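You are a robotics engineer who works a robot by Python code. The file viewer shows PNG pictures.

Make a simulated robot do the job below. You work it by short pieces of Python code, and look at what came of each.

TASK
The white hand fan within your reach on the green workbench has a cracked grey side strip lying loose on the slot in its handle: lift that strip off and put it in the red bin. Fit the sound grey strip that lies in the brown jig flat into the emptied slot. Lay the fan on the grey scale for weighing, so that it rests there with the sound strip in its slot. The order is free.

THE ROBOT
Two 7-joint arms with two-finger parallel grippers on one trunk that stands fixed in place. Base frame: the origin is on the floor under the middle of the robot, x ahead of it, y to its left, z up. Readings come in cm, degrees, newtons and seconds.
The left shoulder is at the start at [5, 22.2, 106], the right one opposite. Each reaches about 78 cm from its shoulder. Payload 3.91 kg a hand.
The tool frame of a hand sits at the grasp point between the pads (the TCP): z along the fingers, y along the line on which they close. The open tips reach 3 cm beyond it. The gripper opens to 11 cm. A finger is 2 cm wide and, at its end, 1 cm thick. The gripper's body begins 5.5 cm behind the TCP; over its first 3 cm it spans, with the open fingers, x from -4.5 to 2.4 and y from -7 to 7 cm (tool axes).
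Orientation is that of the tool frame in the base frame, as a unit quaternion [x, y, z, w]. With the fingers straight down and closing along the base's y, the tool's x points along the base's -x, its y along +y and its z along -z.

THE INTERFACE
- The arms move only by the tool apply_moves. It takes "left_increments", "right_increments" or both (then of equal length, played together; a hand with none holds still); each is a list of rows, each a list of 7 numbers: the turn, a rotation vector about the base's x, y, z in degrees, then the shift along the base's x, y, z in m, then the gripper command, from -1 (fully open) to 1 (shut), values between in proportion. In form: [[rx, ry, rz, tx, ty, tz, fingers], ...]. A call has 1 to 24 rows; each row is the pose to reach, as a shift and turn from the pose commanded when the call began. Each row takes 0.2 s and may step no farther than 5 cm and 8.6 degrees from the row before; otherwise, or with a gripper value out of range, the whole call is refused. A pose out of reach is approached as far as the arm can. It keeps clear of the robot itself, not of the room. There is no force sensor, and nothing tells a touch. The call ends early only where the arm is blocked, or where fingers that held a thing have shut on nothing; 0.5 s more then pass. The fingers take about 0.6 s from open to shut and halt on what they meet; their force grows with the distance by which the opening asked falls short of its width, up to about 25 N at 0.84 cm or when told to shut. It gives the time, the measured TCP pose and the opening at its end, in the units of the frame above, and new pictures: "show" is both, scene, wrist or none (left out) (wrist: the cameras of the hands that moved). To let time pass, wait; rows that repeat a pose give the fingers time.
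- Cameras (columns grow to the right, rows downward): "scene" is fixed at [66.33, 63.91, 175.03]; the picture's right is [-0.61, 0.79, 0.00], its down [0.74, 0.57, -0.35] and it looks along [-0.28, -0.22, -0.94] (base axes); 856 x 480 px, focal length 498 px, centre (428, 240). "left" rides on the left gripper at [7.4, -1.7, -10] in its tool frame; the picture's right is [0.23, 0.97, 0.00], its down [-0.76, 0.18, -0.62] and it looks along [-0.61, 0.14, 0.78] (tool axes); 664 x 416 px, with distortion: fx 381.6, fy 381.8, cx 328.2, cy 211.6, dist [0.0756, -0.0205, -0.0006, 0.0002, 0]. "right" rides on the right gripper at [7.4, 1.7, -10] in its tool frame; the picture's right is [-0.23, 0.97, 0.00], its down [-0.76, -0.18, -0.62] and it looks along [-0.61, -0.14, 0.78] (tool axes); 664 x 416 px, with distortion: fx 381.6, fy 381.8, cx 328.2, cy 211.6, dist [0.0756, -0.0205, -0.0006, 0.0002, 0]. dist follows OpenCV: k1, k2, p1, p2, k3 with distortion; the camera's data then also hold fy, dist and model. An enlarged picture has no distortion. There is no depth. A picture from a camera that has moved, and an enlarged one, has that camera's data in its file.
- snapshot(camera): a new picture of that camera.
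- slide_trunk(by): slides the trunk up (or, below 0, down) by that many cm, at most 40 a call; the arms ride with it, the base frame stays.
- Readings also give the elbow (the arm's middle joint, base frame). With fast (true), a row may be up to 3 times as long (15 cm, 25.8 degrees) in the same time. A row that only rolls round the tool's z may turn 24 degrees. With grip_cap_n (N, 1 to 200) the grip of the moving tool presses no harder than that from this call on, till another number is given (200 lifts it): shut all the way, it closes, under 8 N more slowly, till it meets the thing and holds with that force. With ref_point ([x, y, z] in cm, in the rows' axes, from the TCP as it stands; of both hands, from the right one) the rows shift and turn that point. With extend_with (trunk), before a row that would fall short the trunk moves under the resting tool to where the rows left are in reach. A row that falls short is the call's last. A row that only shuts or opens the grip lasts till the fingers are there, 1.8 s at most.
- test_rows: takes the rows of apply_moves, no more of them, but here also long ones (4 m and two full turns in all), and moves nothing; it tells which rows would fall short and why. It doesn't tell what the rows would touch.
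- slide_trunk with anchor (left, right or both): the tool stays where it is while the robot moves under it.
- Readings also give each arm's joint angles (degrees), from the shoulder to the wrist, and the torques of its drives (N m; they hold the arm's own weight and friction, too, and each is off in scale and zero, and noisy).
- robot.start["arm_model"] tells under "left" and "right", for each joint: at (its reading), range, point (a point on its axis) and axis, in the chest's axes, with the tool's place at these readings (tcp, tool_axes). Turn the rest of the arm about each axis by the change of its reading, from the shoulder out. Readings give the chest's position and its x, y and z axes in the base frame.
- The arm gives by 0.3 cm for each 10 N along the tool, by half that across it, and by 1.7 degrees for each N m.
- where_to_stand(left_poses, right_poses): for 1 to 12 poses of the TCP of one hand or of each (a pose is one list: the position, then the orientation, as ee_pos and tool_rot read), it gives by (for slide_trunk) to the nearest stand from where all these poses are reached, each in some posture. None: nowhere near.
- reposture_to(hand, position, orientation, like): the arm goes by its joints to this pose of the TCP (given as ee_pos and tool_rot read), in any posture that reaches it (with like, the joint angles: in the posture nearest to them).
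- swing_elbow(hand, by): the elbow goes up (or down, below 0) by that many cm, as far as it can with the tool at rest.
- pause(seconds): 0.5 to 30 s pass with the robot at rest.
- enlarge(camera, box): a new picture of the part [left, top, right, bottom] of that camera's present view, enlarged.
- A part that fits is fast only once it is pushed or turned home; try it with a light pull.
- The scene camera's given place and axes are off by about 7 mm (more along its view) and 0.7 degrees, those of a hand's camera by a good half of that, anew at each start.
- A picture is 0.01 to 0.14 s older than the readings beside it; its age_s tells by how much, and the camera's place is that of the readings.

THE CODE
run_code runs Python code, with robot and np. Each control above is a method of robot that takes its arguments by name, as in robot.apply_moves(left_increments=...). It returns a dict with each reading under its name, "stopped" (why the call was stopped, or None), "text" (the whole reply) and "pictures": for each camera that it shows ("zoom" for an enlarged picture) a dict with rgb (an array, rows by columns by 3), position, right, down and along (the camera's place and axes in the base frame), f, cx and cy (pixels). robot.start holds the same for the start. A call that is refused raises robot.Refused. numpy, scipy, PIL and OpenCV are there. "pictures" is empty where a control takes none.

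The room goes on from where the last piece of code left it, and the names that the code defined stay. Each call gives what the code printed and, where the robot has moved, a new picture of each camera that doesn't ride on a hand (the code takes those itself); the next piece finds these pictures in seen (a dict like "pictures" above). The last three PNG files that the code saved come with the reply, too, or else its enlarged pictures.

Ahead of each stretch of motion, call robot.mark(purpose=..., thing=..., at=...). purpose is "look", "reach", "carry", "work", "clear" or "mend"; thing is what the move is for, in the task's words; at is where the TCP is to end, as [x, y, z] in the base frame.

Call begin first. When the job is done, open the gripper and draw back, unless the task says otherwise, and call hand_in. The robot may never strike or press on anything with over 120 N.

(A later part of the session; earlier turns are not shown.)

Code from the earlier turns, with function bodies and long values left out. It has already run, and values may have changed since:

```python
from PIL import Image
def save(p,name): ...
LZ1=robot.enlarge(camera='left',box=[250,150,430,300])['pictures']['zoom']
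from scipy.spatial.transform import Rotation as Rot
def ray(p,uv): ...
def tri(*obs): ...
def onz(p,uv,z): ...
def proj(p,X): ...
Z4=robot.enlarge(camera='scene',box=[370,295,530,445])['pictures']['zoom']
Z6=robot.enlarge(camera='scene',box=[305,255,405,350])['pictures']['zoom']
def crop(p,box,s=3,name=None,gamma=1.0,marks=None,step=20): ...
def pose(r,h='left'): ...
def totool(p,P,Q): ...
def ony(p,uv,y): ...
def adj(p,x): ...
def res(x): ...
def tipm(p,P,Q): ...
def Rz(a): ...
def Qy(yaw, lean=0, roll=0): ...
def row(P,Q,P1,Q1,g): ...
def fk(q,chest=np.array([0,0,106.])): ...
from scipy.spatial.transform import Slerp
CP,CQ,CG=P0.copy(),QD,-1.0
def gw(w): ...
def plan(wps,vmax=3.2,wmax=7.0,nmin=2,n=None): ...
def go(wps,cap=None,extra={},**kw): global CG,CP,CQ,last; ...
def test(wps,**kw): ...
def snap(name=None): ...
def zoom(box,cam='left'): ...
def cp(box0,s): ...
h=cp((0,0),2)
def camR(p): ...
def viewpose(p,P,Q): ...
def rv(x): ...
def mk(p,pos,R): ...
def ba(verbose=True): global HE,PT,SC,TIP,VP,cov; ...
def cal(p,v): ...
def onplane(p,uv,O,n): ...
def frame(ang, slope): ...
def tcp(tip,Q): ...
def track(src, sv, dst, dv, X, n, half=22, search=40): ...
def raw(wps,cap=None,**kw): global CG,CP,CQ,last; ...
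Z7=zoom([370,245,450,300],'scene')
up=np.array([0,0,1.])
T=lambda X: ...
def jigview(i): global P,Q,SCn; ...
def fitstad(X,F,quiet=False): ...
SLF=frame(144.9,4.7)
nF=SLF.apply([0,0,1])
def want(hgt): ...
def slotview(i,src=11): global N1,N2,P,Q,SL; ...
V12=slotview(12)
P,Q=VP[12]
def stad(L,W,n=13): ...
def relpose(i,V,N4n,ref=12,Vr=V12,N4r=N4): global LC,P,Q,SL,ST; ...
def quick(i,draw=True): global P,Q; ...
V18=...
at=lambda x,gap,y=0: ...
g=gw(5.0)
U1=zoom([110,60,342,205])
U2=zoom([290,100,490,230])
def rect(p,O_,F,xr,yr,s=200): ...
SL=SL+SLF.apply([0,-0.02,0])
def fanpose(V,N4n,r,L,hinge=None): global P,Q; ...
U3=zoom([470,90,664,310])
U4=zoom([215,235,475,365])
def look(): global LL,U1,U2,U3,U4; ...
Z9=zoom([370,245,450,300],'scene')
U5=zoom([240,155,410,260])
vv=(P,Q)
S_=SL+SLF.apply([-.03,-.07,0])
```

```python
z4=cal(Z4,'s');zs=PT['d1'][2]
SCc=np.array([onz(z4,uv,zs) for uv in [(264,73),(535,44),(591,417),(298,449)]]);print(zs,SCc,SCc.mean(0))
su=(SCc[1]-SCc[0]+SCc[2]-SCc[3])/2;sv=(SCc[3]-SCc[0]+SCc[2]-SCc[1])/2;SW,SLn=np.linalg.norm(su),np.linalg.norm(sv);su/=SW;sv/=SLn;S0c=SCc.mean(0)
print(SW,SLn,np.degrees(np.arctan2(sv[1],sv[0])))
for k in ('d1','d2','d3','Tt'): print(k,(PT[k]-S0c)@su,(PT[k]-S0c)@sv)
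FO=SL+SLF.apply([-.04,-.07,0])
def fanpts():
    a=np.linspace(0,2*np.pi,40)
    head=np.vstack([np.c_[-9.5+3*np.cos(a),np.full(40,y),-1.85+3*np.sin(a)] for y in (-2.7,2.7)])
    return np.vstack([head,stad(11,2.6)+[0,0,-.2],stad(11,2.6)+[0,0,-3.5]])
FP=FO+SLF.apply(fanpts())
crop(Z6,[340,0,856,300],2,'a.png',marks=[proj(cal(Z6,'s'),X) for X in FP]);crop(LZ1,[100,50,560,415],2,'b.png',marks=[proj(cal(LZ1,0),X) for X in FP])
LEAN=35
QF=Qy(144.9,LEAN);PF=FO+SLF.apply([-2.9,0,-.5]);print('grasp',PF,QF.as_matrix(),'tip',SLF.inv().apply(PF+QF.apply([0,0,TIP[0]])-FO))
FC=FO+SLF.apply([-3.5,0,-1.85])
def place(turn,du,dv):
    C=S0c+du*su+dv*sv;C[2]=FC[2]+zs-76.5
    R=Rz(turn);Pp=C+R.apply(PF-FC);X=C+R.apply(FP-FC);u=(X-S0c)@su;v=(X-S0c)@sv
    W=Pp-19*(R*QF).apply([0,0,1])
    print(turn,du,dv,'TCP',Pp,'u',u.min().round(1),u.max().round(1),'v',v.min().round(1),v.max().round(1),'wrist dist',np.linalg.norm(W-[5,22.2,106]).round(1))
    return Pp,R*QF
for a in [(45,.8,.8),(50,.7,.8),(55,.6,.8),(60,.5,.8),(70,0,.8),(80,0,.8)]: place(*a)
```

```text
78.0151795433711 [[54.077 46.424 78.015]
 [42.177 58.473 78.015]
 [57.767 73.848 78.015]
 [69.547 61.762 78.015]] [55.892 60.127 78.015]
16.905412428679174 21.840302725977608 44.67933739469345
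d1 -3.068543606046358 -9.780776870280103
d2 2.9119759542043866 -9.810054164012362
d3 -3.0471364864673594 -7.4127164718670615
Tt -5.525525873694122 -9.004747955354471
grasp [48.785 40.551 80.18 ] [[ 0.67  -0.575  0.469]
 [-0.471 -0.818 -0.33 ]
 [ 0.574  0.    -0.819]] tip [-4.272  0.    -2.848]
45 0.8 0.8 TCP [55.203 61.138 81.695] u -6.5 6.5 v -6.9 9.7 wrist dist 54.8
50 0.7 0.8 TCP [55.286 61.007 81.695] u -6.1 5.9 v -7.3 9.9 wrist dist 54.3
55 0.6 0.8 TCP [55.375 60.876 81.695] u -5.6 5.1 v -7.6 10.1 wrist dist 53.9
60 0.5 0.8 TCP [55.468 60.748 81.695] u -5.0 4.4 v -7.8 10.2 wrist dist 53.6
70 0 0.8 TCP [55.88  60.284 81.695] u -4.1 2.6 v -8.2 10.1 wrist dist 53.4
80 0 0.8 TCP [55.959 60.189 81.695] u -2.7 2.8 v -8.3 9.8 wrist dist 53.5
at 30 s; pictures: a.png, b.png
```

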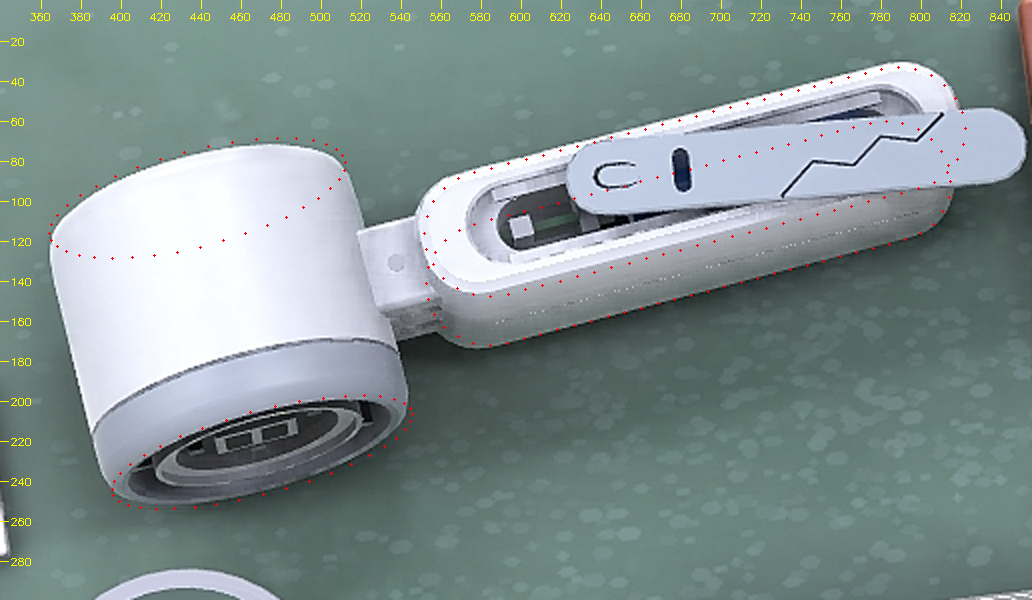

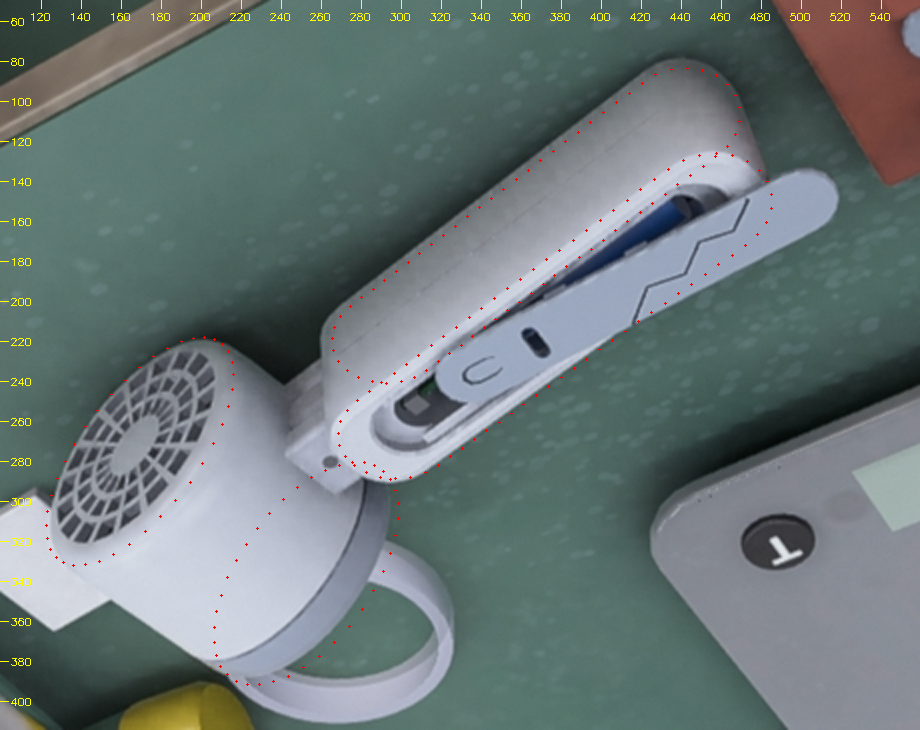

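```python
zz=[]
for uv in [(330,630),(500,655),(545,690),(300,775),(745,690)]:
    uv=h(*uv);X=onz(cal(V12[1],12),uv,76.5)
    u2,sc=track((V12[1],uv),12,Z7,'s',X,up,half=22,search=12)
    X,e_=tri((cal(V12[1],12),uv),(cal(Z7,'s'),u2));print(sc,X,e_)
sl=Slerp([0,1],Rot.concatenate([CQ,QF]));zt=QF.apply([0,0,1])
wg=[(CP+1.8*nF,CQ,g),([45.9,42.6,86.2],sl(.3),g),(PF-5.6*zt,sl(.88),g),(PF-2.5*zt,QF,g),(PF,QF,g)]
test(wg,vmax=2.2,wmax=7.5)
PS,QS=place(45,.8,.6)
rows=[row(CP,CQ,*w) for w in wg+[(PF+[0,0,5],QF,1),(PS+[0,0,3],QS,1),(PS,QS,1),(PS-7*QS.apply([0,0,1]),QS,1)]]
print(robot.test_rows(left_increments=[[float(x) for x in r] for r in rows])['text'])
for r_ in plan(wg,vmax=2.2,wmax=7.5):
    Pp=CP+np.array(r_[3:6])*100;Qq=rv(r_[:3])*CQ
    X=SLF.inv().apply(Pp+Qq.apply([[x,y,2.8] for x in (-1,1) for y in (-3.5,-2.5,2.5,3.5)])-FO)
    print(Pp,'lowest',X[:,2].min().round(2),'min |y|',np.abs(X[:,1]).min().round(2),'min x',X[:,0].min().round(2))
```

```text
0.8862732 [48.175 46.601 76.182] [0.0, 0.0]
0.4345438 [46.92  47.312 76.16 ] [0.02, 0.02]
0.9107449 [46.686 47.755 76.179] [0.01, 0.01]
0.20053244 [48.812 47.534 76.738] [0.04, 0.04]
0.058033098 [44.882 48.033 76.631] [0.2, 0.2]
17 every row is in reach
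45 0.8 0.6 TCP [55.06  60.998 81.695] u -6.5 6.5 v -7.1 9.5 wrist dist 54.6
left hand would fall short: row 8 (row 8: joint 1 at its end (1 is at the shoulder); short by 0.6 cm and 0.0 degrees; another posture of the arm reaches the last pose; with extend_with the robot looks for a place from which the rows are in reach)
[46.16  42.428 83.718] lowest 0.49 min |y| 0.98 min x -3.47
[46.071 42.489 84.847] lowest 1.58 min |y| 0.86 min x -3.52
[45.997 42.538 85.485] lowest 2.09 min |y| 0.36 min x -3.66
[45.94  42.574 85.924] lowest 2.43 min |y| 0.13 min x -3.75
[45.906 42.596 86.16 ] lowest 2.57 min |y| 0.19 min x -3.81
[45.9   42.6   86.197] lowest 2.54 min |y| 0.1 min x -3.83
[45.906 42.596 86.159] lowest 2.45 min |y| 0.39 min x -3.81
[45.918 42.586 86.076] lowest 2.34 min |y| 0.68 min x -3.76
[45.939 42.569 85.943] lowest 2.2 min |y| 0.98 min x -3.65
[45.97  42.545 85.759] lowest 2.03 min |y| 1.28 min x -3.52
[46.012 42.511 85.519] lowest 1.83 min |y| 1.56 min x -3.35
[46.068 42.467 85.221] lowest 1.59 min |y| 1.83 min x -3.15
[46.138 42.412 84.86 ] lowest 1.31 min |y| 2.09 min x -2.92
[46.689 42.022 83.785] lowest 0.28 min |y| 2.32 min x -3.19
[47.795 41.246 81.908] lowest -1.6 min |y| 2.5 min x -4.11
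[48.491 40.757 80.692] lowest -2.88 min |y| 2.5 min x -4.86
[48.785 40.551 80.18 ] lowest -3.42 min |y| 2.5 min x -5.18
at 30 s; pictures: scene
```

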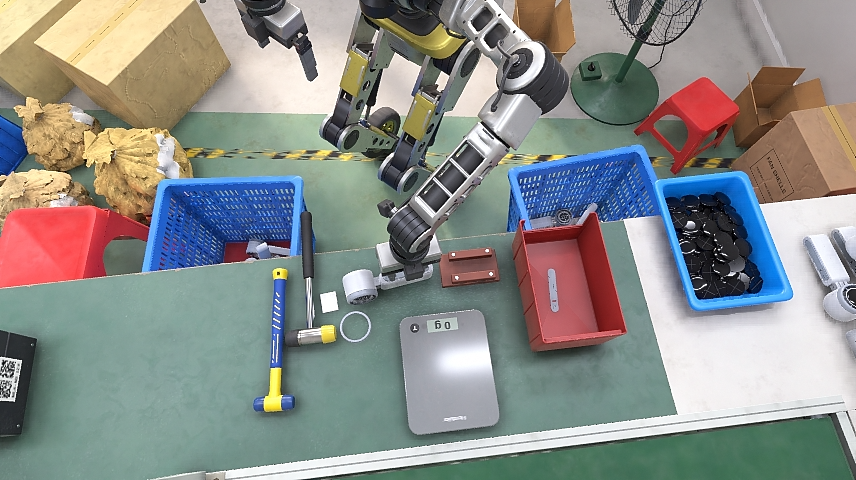

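```python
def place(turn,du,dv,quiet=False):
    C=S0c+du*su+dv*sv;C[2]=FC[2]+zs-76.17
    R=Rz(turn);Pp=C+R.apply(PF-FC);X=C+R.apply(FP-FC);u=(X-S0c)@su;v=(X-S0c)@sv
    W=Pp-19*(R*QF).apply([0,0,1])
    print(turn,du,dv,'TCP',Pp,'u',u.min().round(1),u.max().round(1),'v',v.min().round(1),v.max().round(1),'wrist dist',np.linalg.norm(W-[5,22.2,106]).round(1))
    return Pp,R*QF
for LEAN in (25,30,35):
  QF=Qy(144.9,LEAN);sl=Slerp([0,1],Rot.concatenate([CQ,QF]));zt=QF.apply([0,0,1])
  wg=[(CP+1.8*nF,CQ,g),([45.9,42.6,86.2],sl(.3),g),(PF-5.6*zt,sl(.88),g),(PF-2.5*zt,QF,g),(PF,QF,g)]
  for a in [(45,.8,.6),(55,.8,.6),(65,.8,.6)]:
    print('lean',LEAN,end=' ');PS,QS=place(*a)
    rows=[row(CP,CQ,*w) for w in wg+[(PF+[0,0,5],QF,1),(PS+[0,0,3],QS,1),(PS,QS,1),(PS-[0,0,.5],QS,1),(PS-7*QS.apply([0,0,1]),QS,1)]]
    print('   ',robot.test_rows(left_increments=[[float(x) for x in r] for r in rows])['text'][:150])
```

```text
lean 25 45 0.8 0.6 TCP [55.06  60.998 82.025] u -6.5 6.5 v -7.1 9.5 wrist dist 56.8
    left hand would fall short: row 7, 8, 9 (row 7: joint 1 at its end (1 is at the shoulder); short by 0.9 cm and 2.0 degrees; another posture of the arm
lean 25 55 0.8 0.6 TCP [55.092 60.878 82.025] u -5.4 5.3 v -7.8 9.9 wrist dist 56.1
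    left hand would fall short: row 8, 9 (row 8: joint 1 at its end (1 is at the shoulder); short by 2.7 cm and 0.0 degrees; another posture of the arm re
lean 25 65 0.8 0.6 TCP [55.144 60.766 82.025] u -4.1 4.1 v -8.2 10.0 wrist dist 55.7
    left hand would fall short: row 8, 9 (row 8: joint 1 at its end (1 is at the shoulder); short by 2.2 cm and 0.0 degrees; another posture of the arm re
lean 30 45 0.8 0.6 TCP [55.06  60.998 82.025] u -6.5 6.5 v -7.1 9.5 wrist dist 55.6
    left hand would fall short: row 8, 9 (row 8: joint 1 at its end (1 is at the shoulder); short by 1.7 cm and 0.0 degrees; another posture of the arm re
lean 30 55 0.8 0.6 TCP [55.092 60.878 82.025] u -5.4 5.3 v -7.8 9.9 wrist dist 54.8
    left hand would fall short: row 8, 9 (row 8: joint 1 at its end (1 is at the shoulder); short by 0.7 cm and 0.0 degrees; another posture of the arm re
lean 30 65 0.8 0.6 TCP [55.144 60.766 82.025] u -4.1 4.1 v -8.2 10.0 wrist dist 54.4
    left hand would fall short: row 9 (row 9: joint 1 at its end (1 is at the shoulder); short by 0.4 cm and 0.0 degrees; another posture of the arm reach
lean 35 45 0.8 0.6 TCP [55.06  60.998 82.025] u -6.5 6.5 v -7.1 9.5 wrist dist 54.6
    left hand would fall short: row 9 (row 9: joint 1 at its end (1 is at the shoulder); short by 0.6 cm and 0.0 degrees; another posture of the arm reach
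lean 35 55 0.8 0.6 TCP [55.092 60.878 82.025] u -5.4 5.3 v -7.8 9.9 wrist dist 53.7
    every row is in reach
lean 35 65 0.8 0.6 TCP [55.144 60.766 82.025] u -4.1 4.1 v -8.2 10.0 wrist dist 53.1
    every row is in reach
at 30 s; pictures: scene
```

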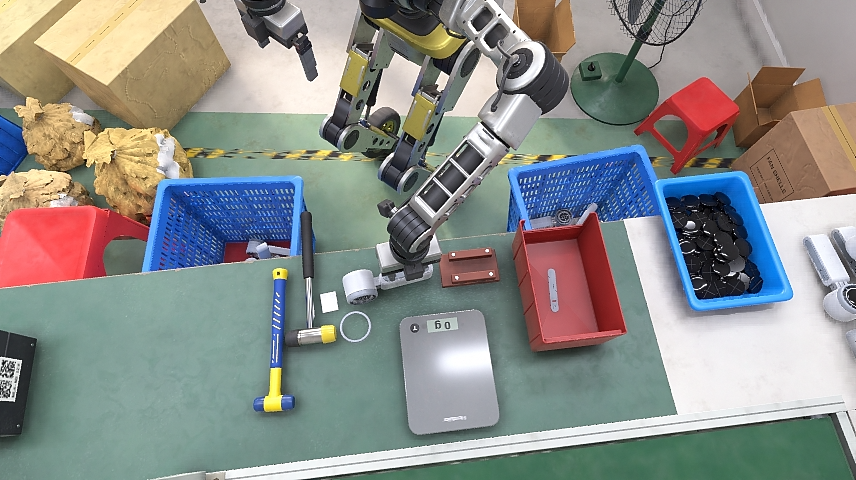

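```python
LEAN=37
QF=Qy(144.9,LEAN);sl=Slerp([0,1],Rot.concatenate([CQ,QF]));zt=QF.apply([0,0,1])
PFc=PF-np.array([0,-.03,.12])
wg=[(CP+1.8*nF,CQ,g),([45.9,42.6,86.2],sl(.3),g),(PFc-5.7*zt,sl(.88),g),(PFc-2.5*zt,QF,g),(PFc,QF,g)]
robot.mark(purpose='reach',thing='white hand fan, by its handle',at=[float(x) for x in PF])
go(wg,vmax=2.2,wmax=7.5)
L20=snap('a.png');Z10=zoom([325,235,465,315],'scene');save(Z10,'b.png')
v20=viewpose(L20,*pose(last));print(SLF.inv().apply(v20[0]-FO))
PS,QS=place(55,.6,.6)
rows=[row(CP,CQ,*w) for w in [(PF+[0,0,5],QF,1),(PS+[0,0,3],QS,1),(PS,QS,1),(PS-[0,0,.5],QS,1),(PS-7*QS.apply([0,0,1]),QS,1)]]
print(robot.test_rows(left_increments=[[float(x) for x in r] for r in rows])['text'])
```

```text
rows 17 stopped None P [48.89 40.81 80.24] err [0.105 0.229 0.18 ] roterr [-0.049 -0.044 -0.017] w 5.03 
 q [-53.9, 112.1, 19.9, 90.6, -37.2, 25.3, -55.6] tau [8.94, 7.92, 4.34, -2.68, 0.24, -0.4, -0.17] chest [-0.11, 0.02, 106.06]
cam-derived minus reading [-0.018  0.104 -0.049] [-0.077 -0.013  0.083]
[-2.803 -0.31  -0.456]
55 0.6 0.6 TCP [55.232 60.736 82.025] u -5.6 5.1 v -7.8 9.9 wrist dist 53.3
every row is in reach
at 34 s; pictures: scene, a.png, b.png
```

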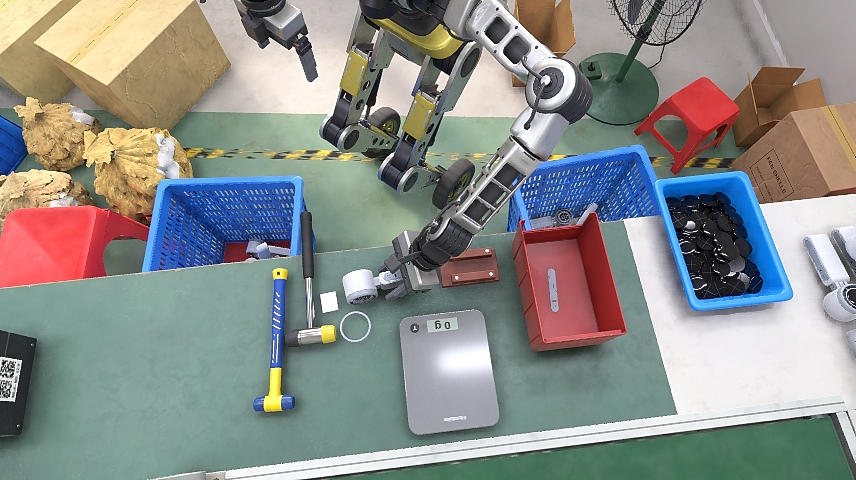

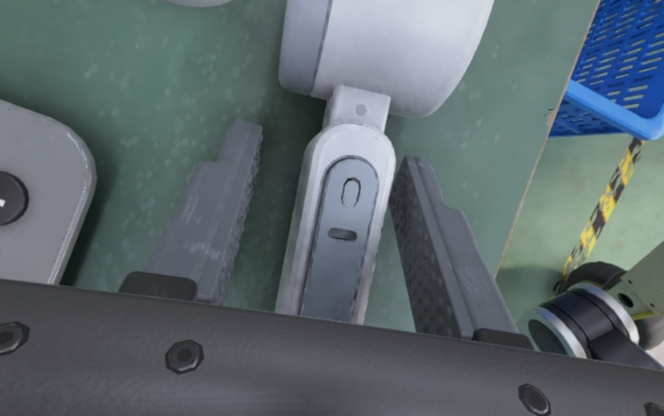

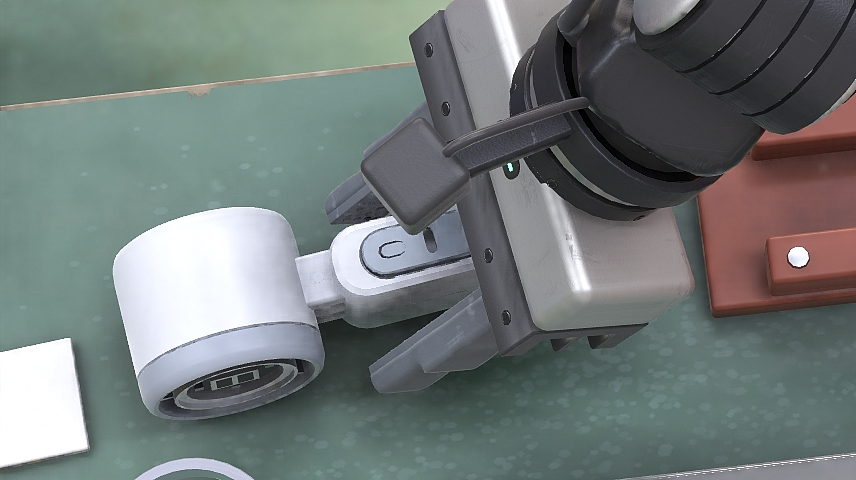

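```python
hp=onplane(cal(L20,v20),(361,110),PT['hinge'],nF);print('hinge seen in slot frame',SLF.inv().apply(hp-FO),'in tool',v20[1].inv().apply(hp-v20[0]))
dy=float(v20[1].inv().apply(hp-v20[0])[1])
Pn=CP+CQ.apply([0,np.clip(dy,0,.4),0])
raw([(Pn,CQ,gw(4.0)),(Pn,CQ,1)],cap=20)
L21=snap('a.png');v21=viewpose(L21,*pose(last));Y21=zoom([240,70,460,330]);save(Y21,'b.png')
```

```text
hinge seen in slot frame [-6.025  0.098 -0.76 ] in tool [2.557 0.411 1.983]
rows 2 stopped None P [48.44 40.54 80.1 ] err [-0.115  0.287  0.04 ] roterr [-0.049 -0.044 -0.017] w 2.68 
 q [-52.6, 112.1, 18.5, 92.0, -38.0, 24.4, -54.6] tau [8.34, 8.56, 4.26, -2.9, 0.21, -0.35, -0.14]
cam-derived minus reading [ 0.137 -0.106  0.037] [ 0.011 -0.081  0.083]
at 35 s; pictures: scene, a.png, b.png
```

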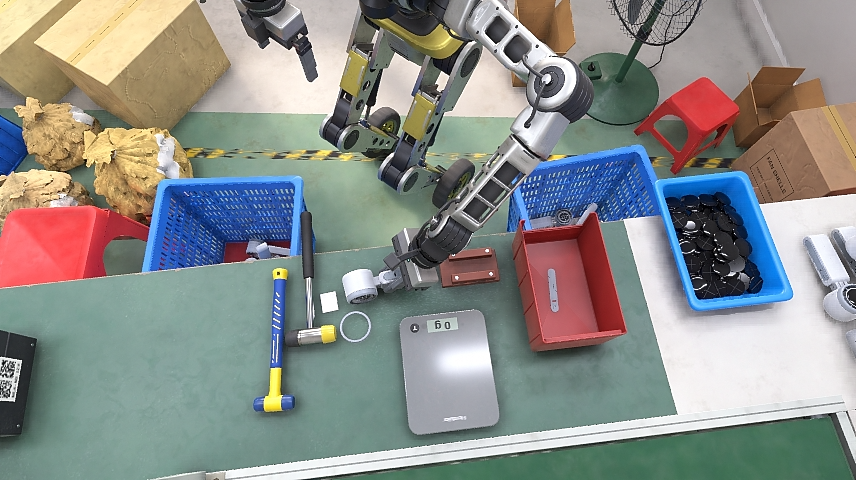

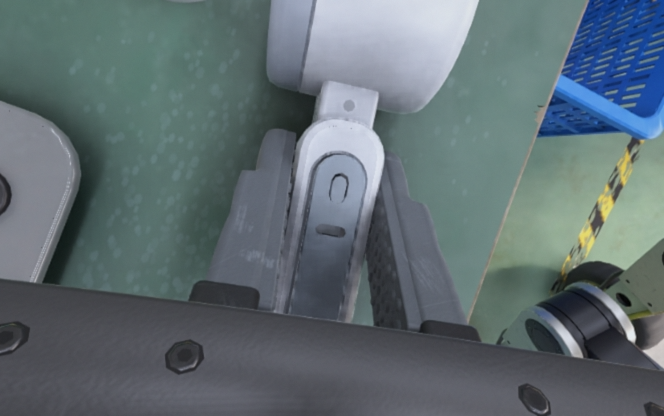

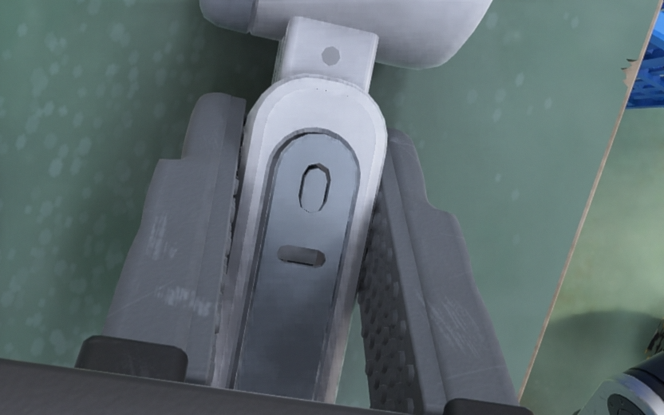

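```python
zg=v21[0][2];zplace=zg+zs-76.17;print(zplace)
PSc=np.array([PS[0],PS[1]-.1,zplace-.06])
sl=Slerp([0,1],Rot.concatenate([CQ,QS]))
w=[(CP+[0,0,3],CQ,1),(CP+[.8,2.2,5.8],sl(.08),1),(PSc+[-.7,-2.0,3.8],sl(.93),1),(PSc+[0,0,1.0],QS,1)]
test(w,vmax=2.2,wmax=6)
robot.mark(purpose='carry',thing='white hand fan to the grey scale',at=[float(x) for x in PSc])
go(w,vmax=2.2,wmax=6)
L22=snap('a.png');v22=viewpose(L22,*pose(last));Y22=zoom([240,70,460,330]);save(Y22,'b.png');Z11=zoom([370,295,530,445],'scene');save(Z11,'c.png')
```

```text
81.9638932851811
15 every row is in reach
rows 15 stopped None P [55.28 60.67 82.92] err [0.048 0.034 0.016] roterr [-0.12  -0.075  0.091] w 2.68 
 q [-62.8, 128.4, 7.4, 58.1, -25.6, 19.2, -12.0] tau [11.89, 7.98, 2.27, -7.02, 0.13, -0.82, -0.19] chest [-0.11, 0.04, 106.06]
cam-derived minus reading [0.117 0.051 0.042] [ 0.112 -0.18   0.155]
at 39 s; pictures: scene, a.png, b.png, c.png
```

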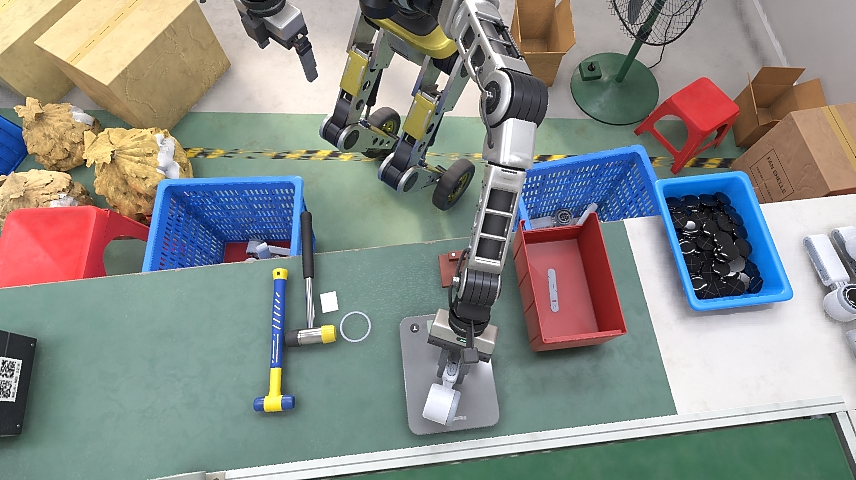

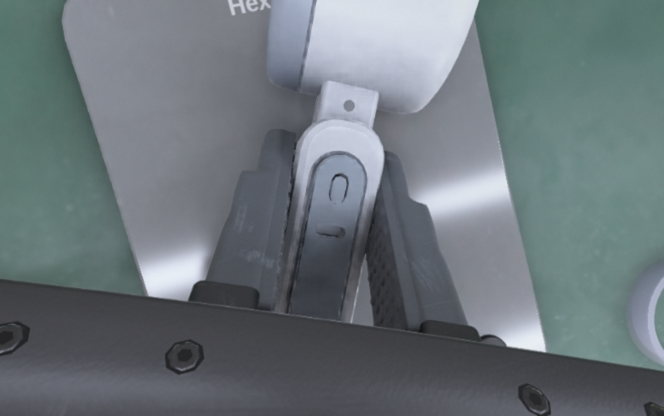

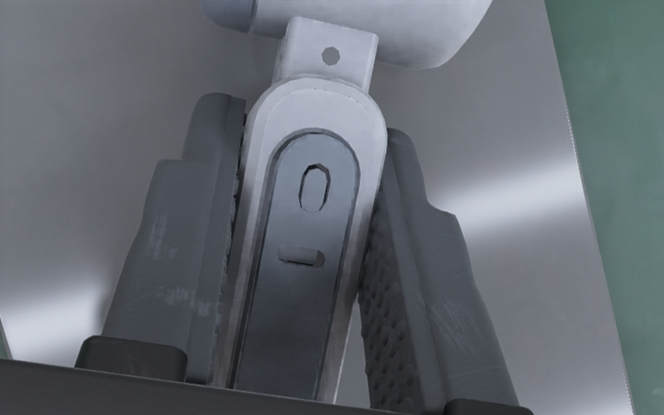

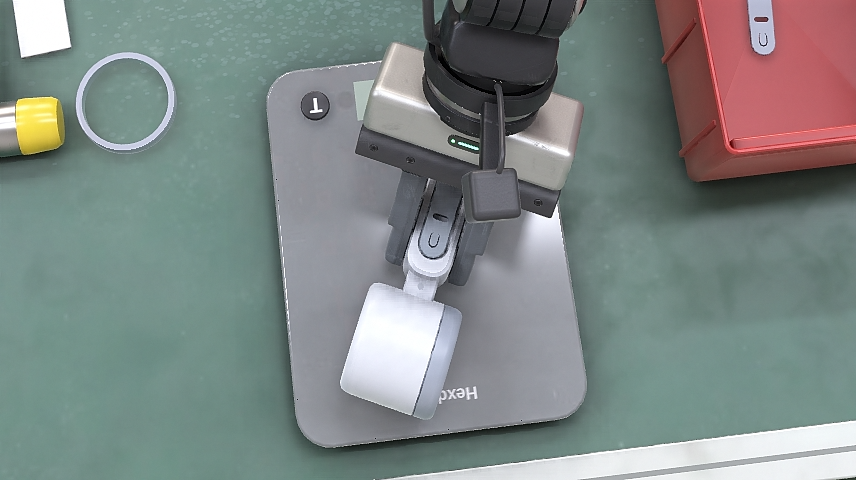

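```python
w=[(CP-[0,0,1.05],CQ,1)]
test(w,n=4);go(w,n=4)
L23=snap('a.png');v23=viewpose(L23,*pose(last))
```

```text
4 every row is in reach
rows 4 stopped None P [55.26 60.72 81.9 ] err [0.028 0.084 0.046] roterr [-0.013 -0.056  0.126] w 2.68 
 q [-64.7, 128.0, 8.6, 57.6, -25.4, 18.5, -12.7] tau [11.71, 7.23, 1.96, -6.51, 0.1, -0.79, -0.09] chest [-0.11, 0.02, 106.06]
cam-derived minus reading [-0.006  0.022 -0.119] [ 0.018 -0.156 -0.017]
at 40 s; pictures: scene, a.png
```

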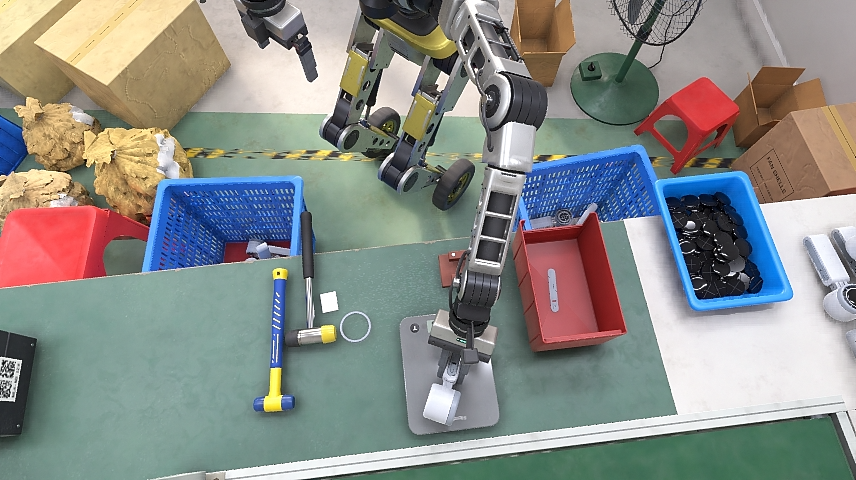

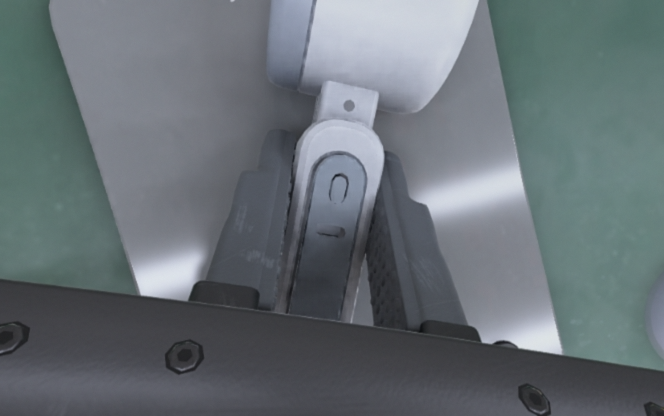

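```python
raw([(CP-[0,0,.17],CQ,1)])
L24=snap('a.png');v24=viewpose(L24,*pose(last))
zt=QS.apply([0,0,1])
print(proj(cal(L24,v24),PT['Tt']))
```

```text
rows 1 stopped None P [55.24 60.68 81.89] err [0.008 0.044 0.206] roterr [ 0.023 -0.05   0.019] w 2.68 
 q [-64.7, 128.1, 8.5, 57.6, -25.4, 18.3, -12.6] tau [10.49, 6.46, 1.48, -5.03, 0.07, -0.34, -0.07]
cam-derived minus reading [ 0.06  -0.047  0.07 ] [ 0.022 -0.174  0.237]
[508.01 369.97]
at 40 s; pictures: scene, a.png
```

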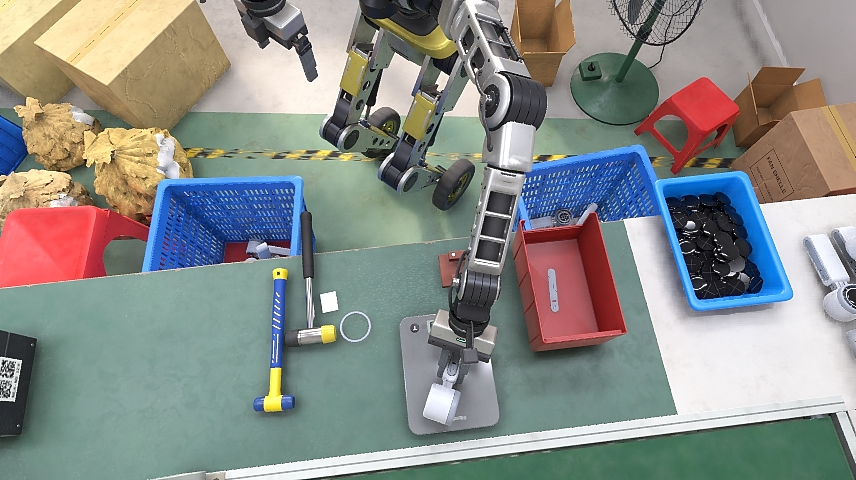

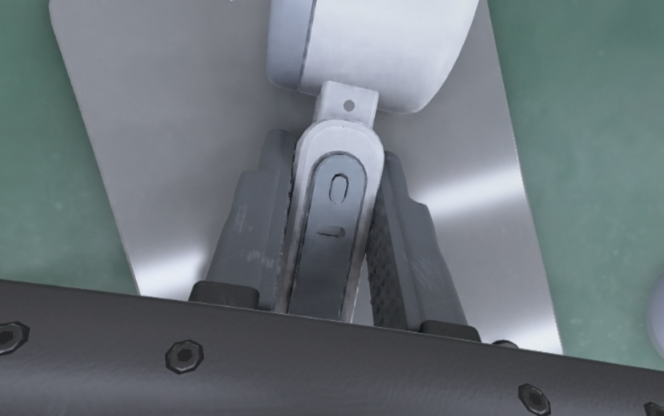

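```python
g=gw(6.0);PE=np.array([42.,50.,98.])
robot.mark(purpose='clear',thing='white hand fan on the grey scale',at=[float(x) for x in PE])
raw([(CP,CQ,g)])
w=[(CP-5*zt+[0,0,1.5],CQ,g),(PE,CQ,-1)]
test(w,vmax=2.8);go(w,vmax=2.8)
L25=snap();Z12=zoom([370,295,530,445],'scene');save(Z12,'a.png');Z13=zoom([425,312,505,392],'scene');save(Z13,'b.png');Z14=zoom([490,200,650,360],'scene');save(Z14,'c.png')
```

```text
rows 1 stopped None P [55.16 60.67 81.69] err [-0.072  0.034  0.006] roterr [ 0.13  -0.031  0.055] w 6.02 
 q [-65.0, 128.1, 8.7, 57.6, -25.4, 18.2, -12.6] tau [11.72, 5.9, 1.81, -5.73, 0.04, -0.82, -0.17]
11 every row is in reach
rows 11 stopped None P [42.09 49.91 98.33] err [ 0.09 -0.09  0.33] roterr [-0.087  0.152  0.246] w 10.82 
 q [-4.9, 146.7, -29.7, 111.3, -48.2, 15.2, 19.3] tau [6.44, 10.72, 1.83, -5.81, 0.06, -0.66, -0.2] chest [-0.01, -0.03, 106.15]
at 44 s; pictures: scene, a.png, b.png, c.png
```

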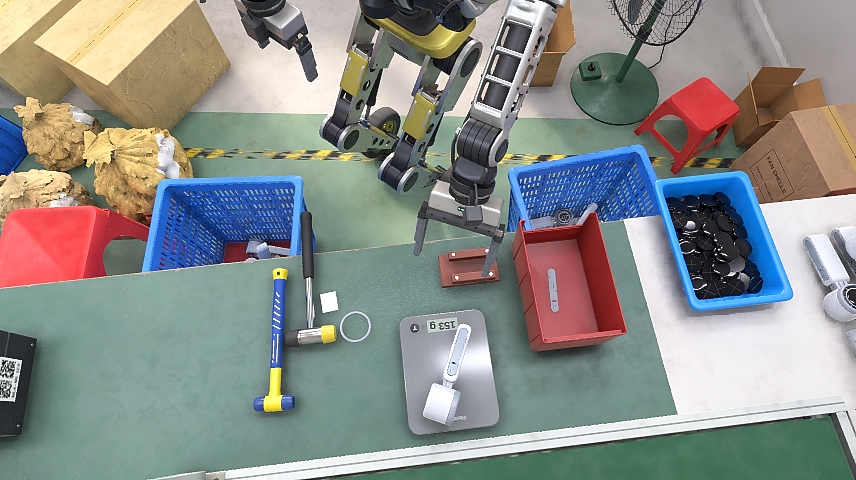

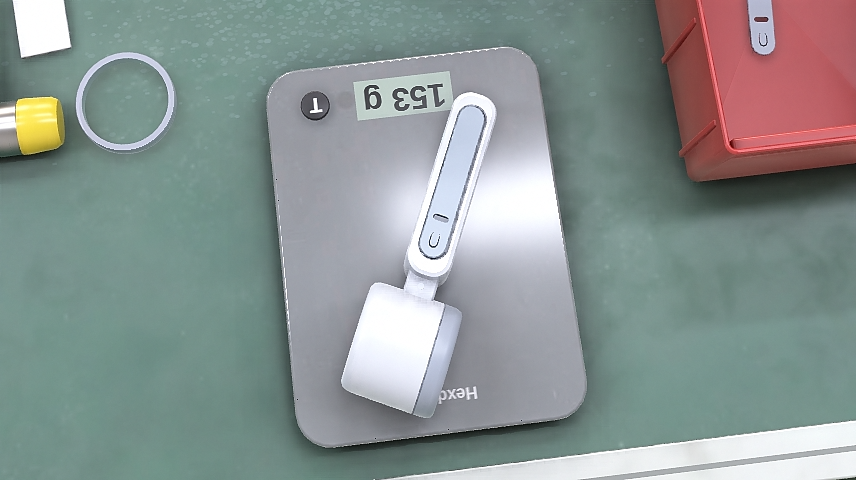

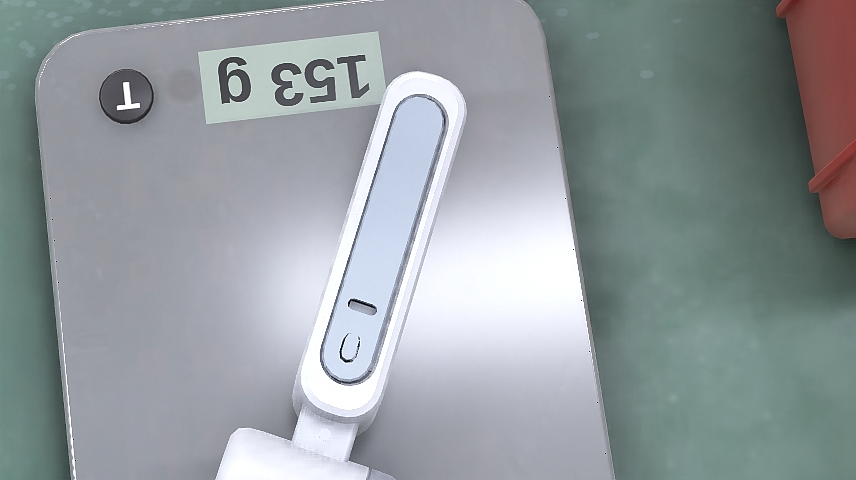

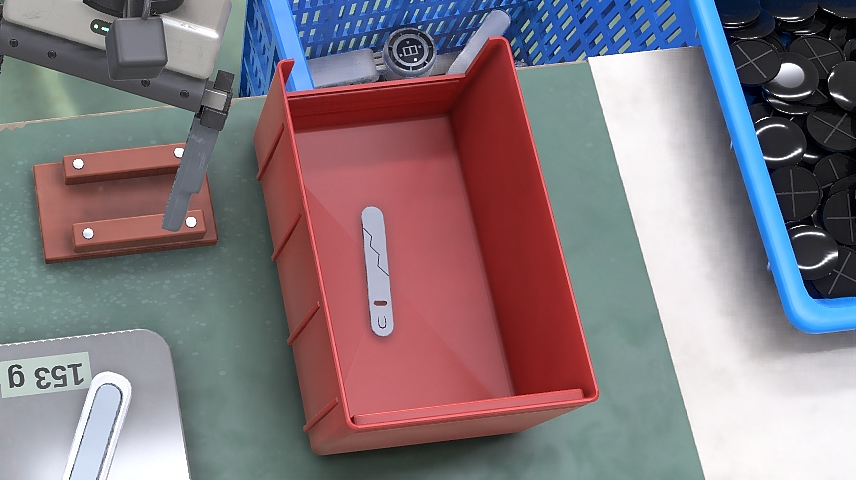

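```python
v25=viewpose(L25,*pose(last))
Xs=PS+Rz(55).apply(FO-PF);u=proj(cal(L25,v25),Xs);print(u)
save(L25,'a.png');Y=zoom([u[0]-70,u[1]-55,u[0]+70,min(415,u[1]+50)]);crop(Y,[0,0,664,415],2,'b.png');
```

```text
cam-derived minus reading [ 0.16   0.07  -0.051] [ 0.026 -0.09   0.079]
[250.47   -1.812]
Traceback (most recent call last):
  File "code56", line 3, in <module>
    save(L25,'a.png');Y=zoom([u[0]-70,u[1]-55,u[0]+70,min(415,u[1]+50)]);crop(Y,[0,0,664,415],2,'b.png');
                        ~~~~^^^^^^^^^^^^^^^^^^^^^^^^^^^^^^^^^^^^^^^^^^^^
  File "code12", line 29, in zoom
    def zoom(box,cam='left'): return robot.enlarge(camera=cam,box=[int(b) for b in box])['pictures']['zoom']
                                     ~~~~~~~~~~~~~^^^^^^^^^^^^^^^^^^^^^^^^^^^^^^^^^^^^^^
Refused: -56 is not a number from 0 to 416
at 44 s; pictures: a.png
```

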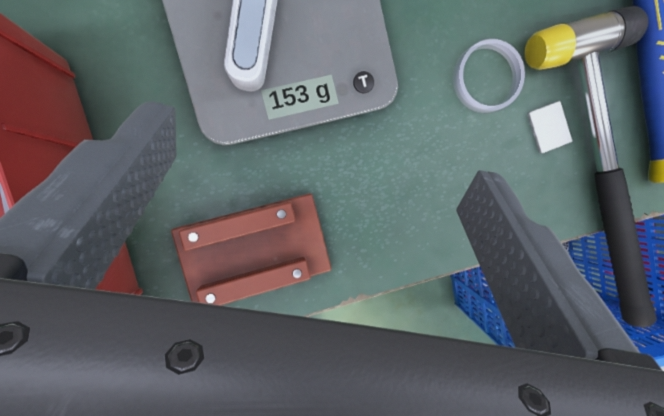

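```python
Y=zoom([190,0,320,100]);crop(Y,[0,0,664,415],2,'b.png');
```

```text
at 44 s; pictures: b.png
```

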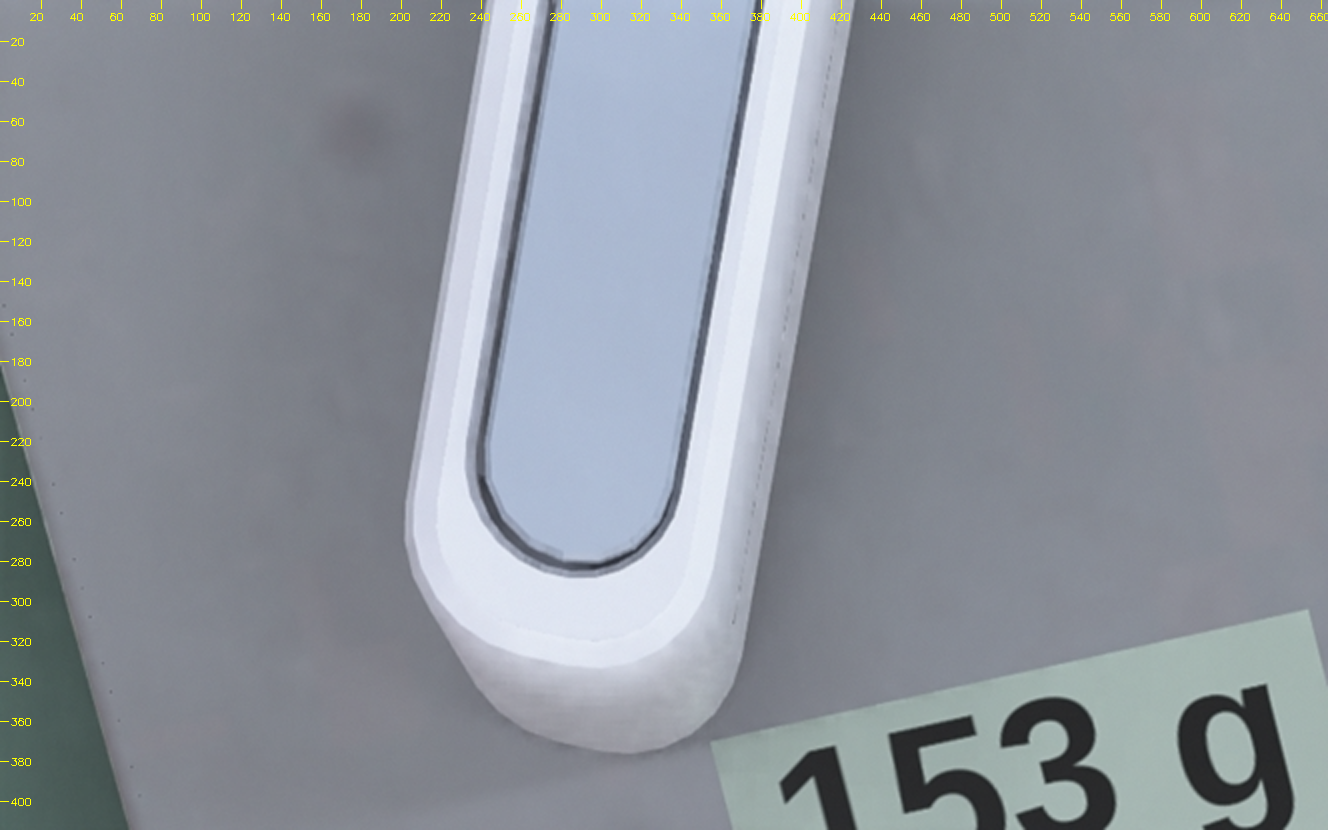

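Request:
hand_in()

```text
Handed in.
```

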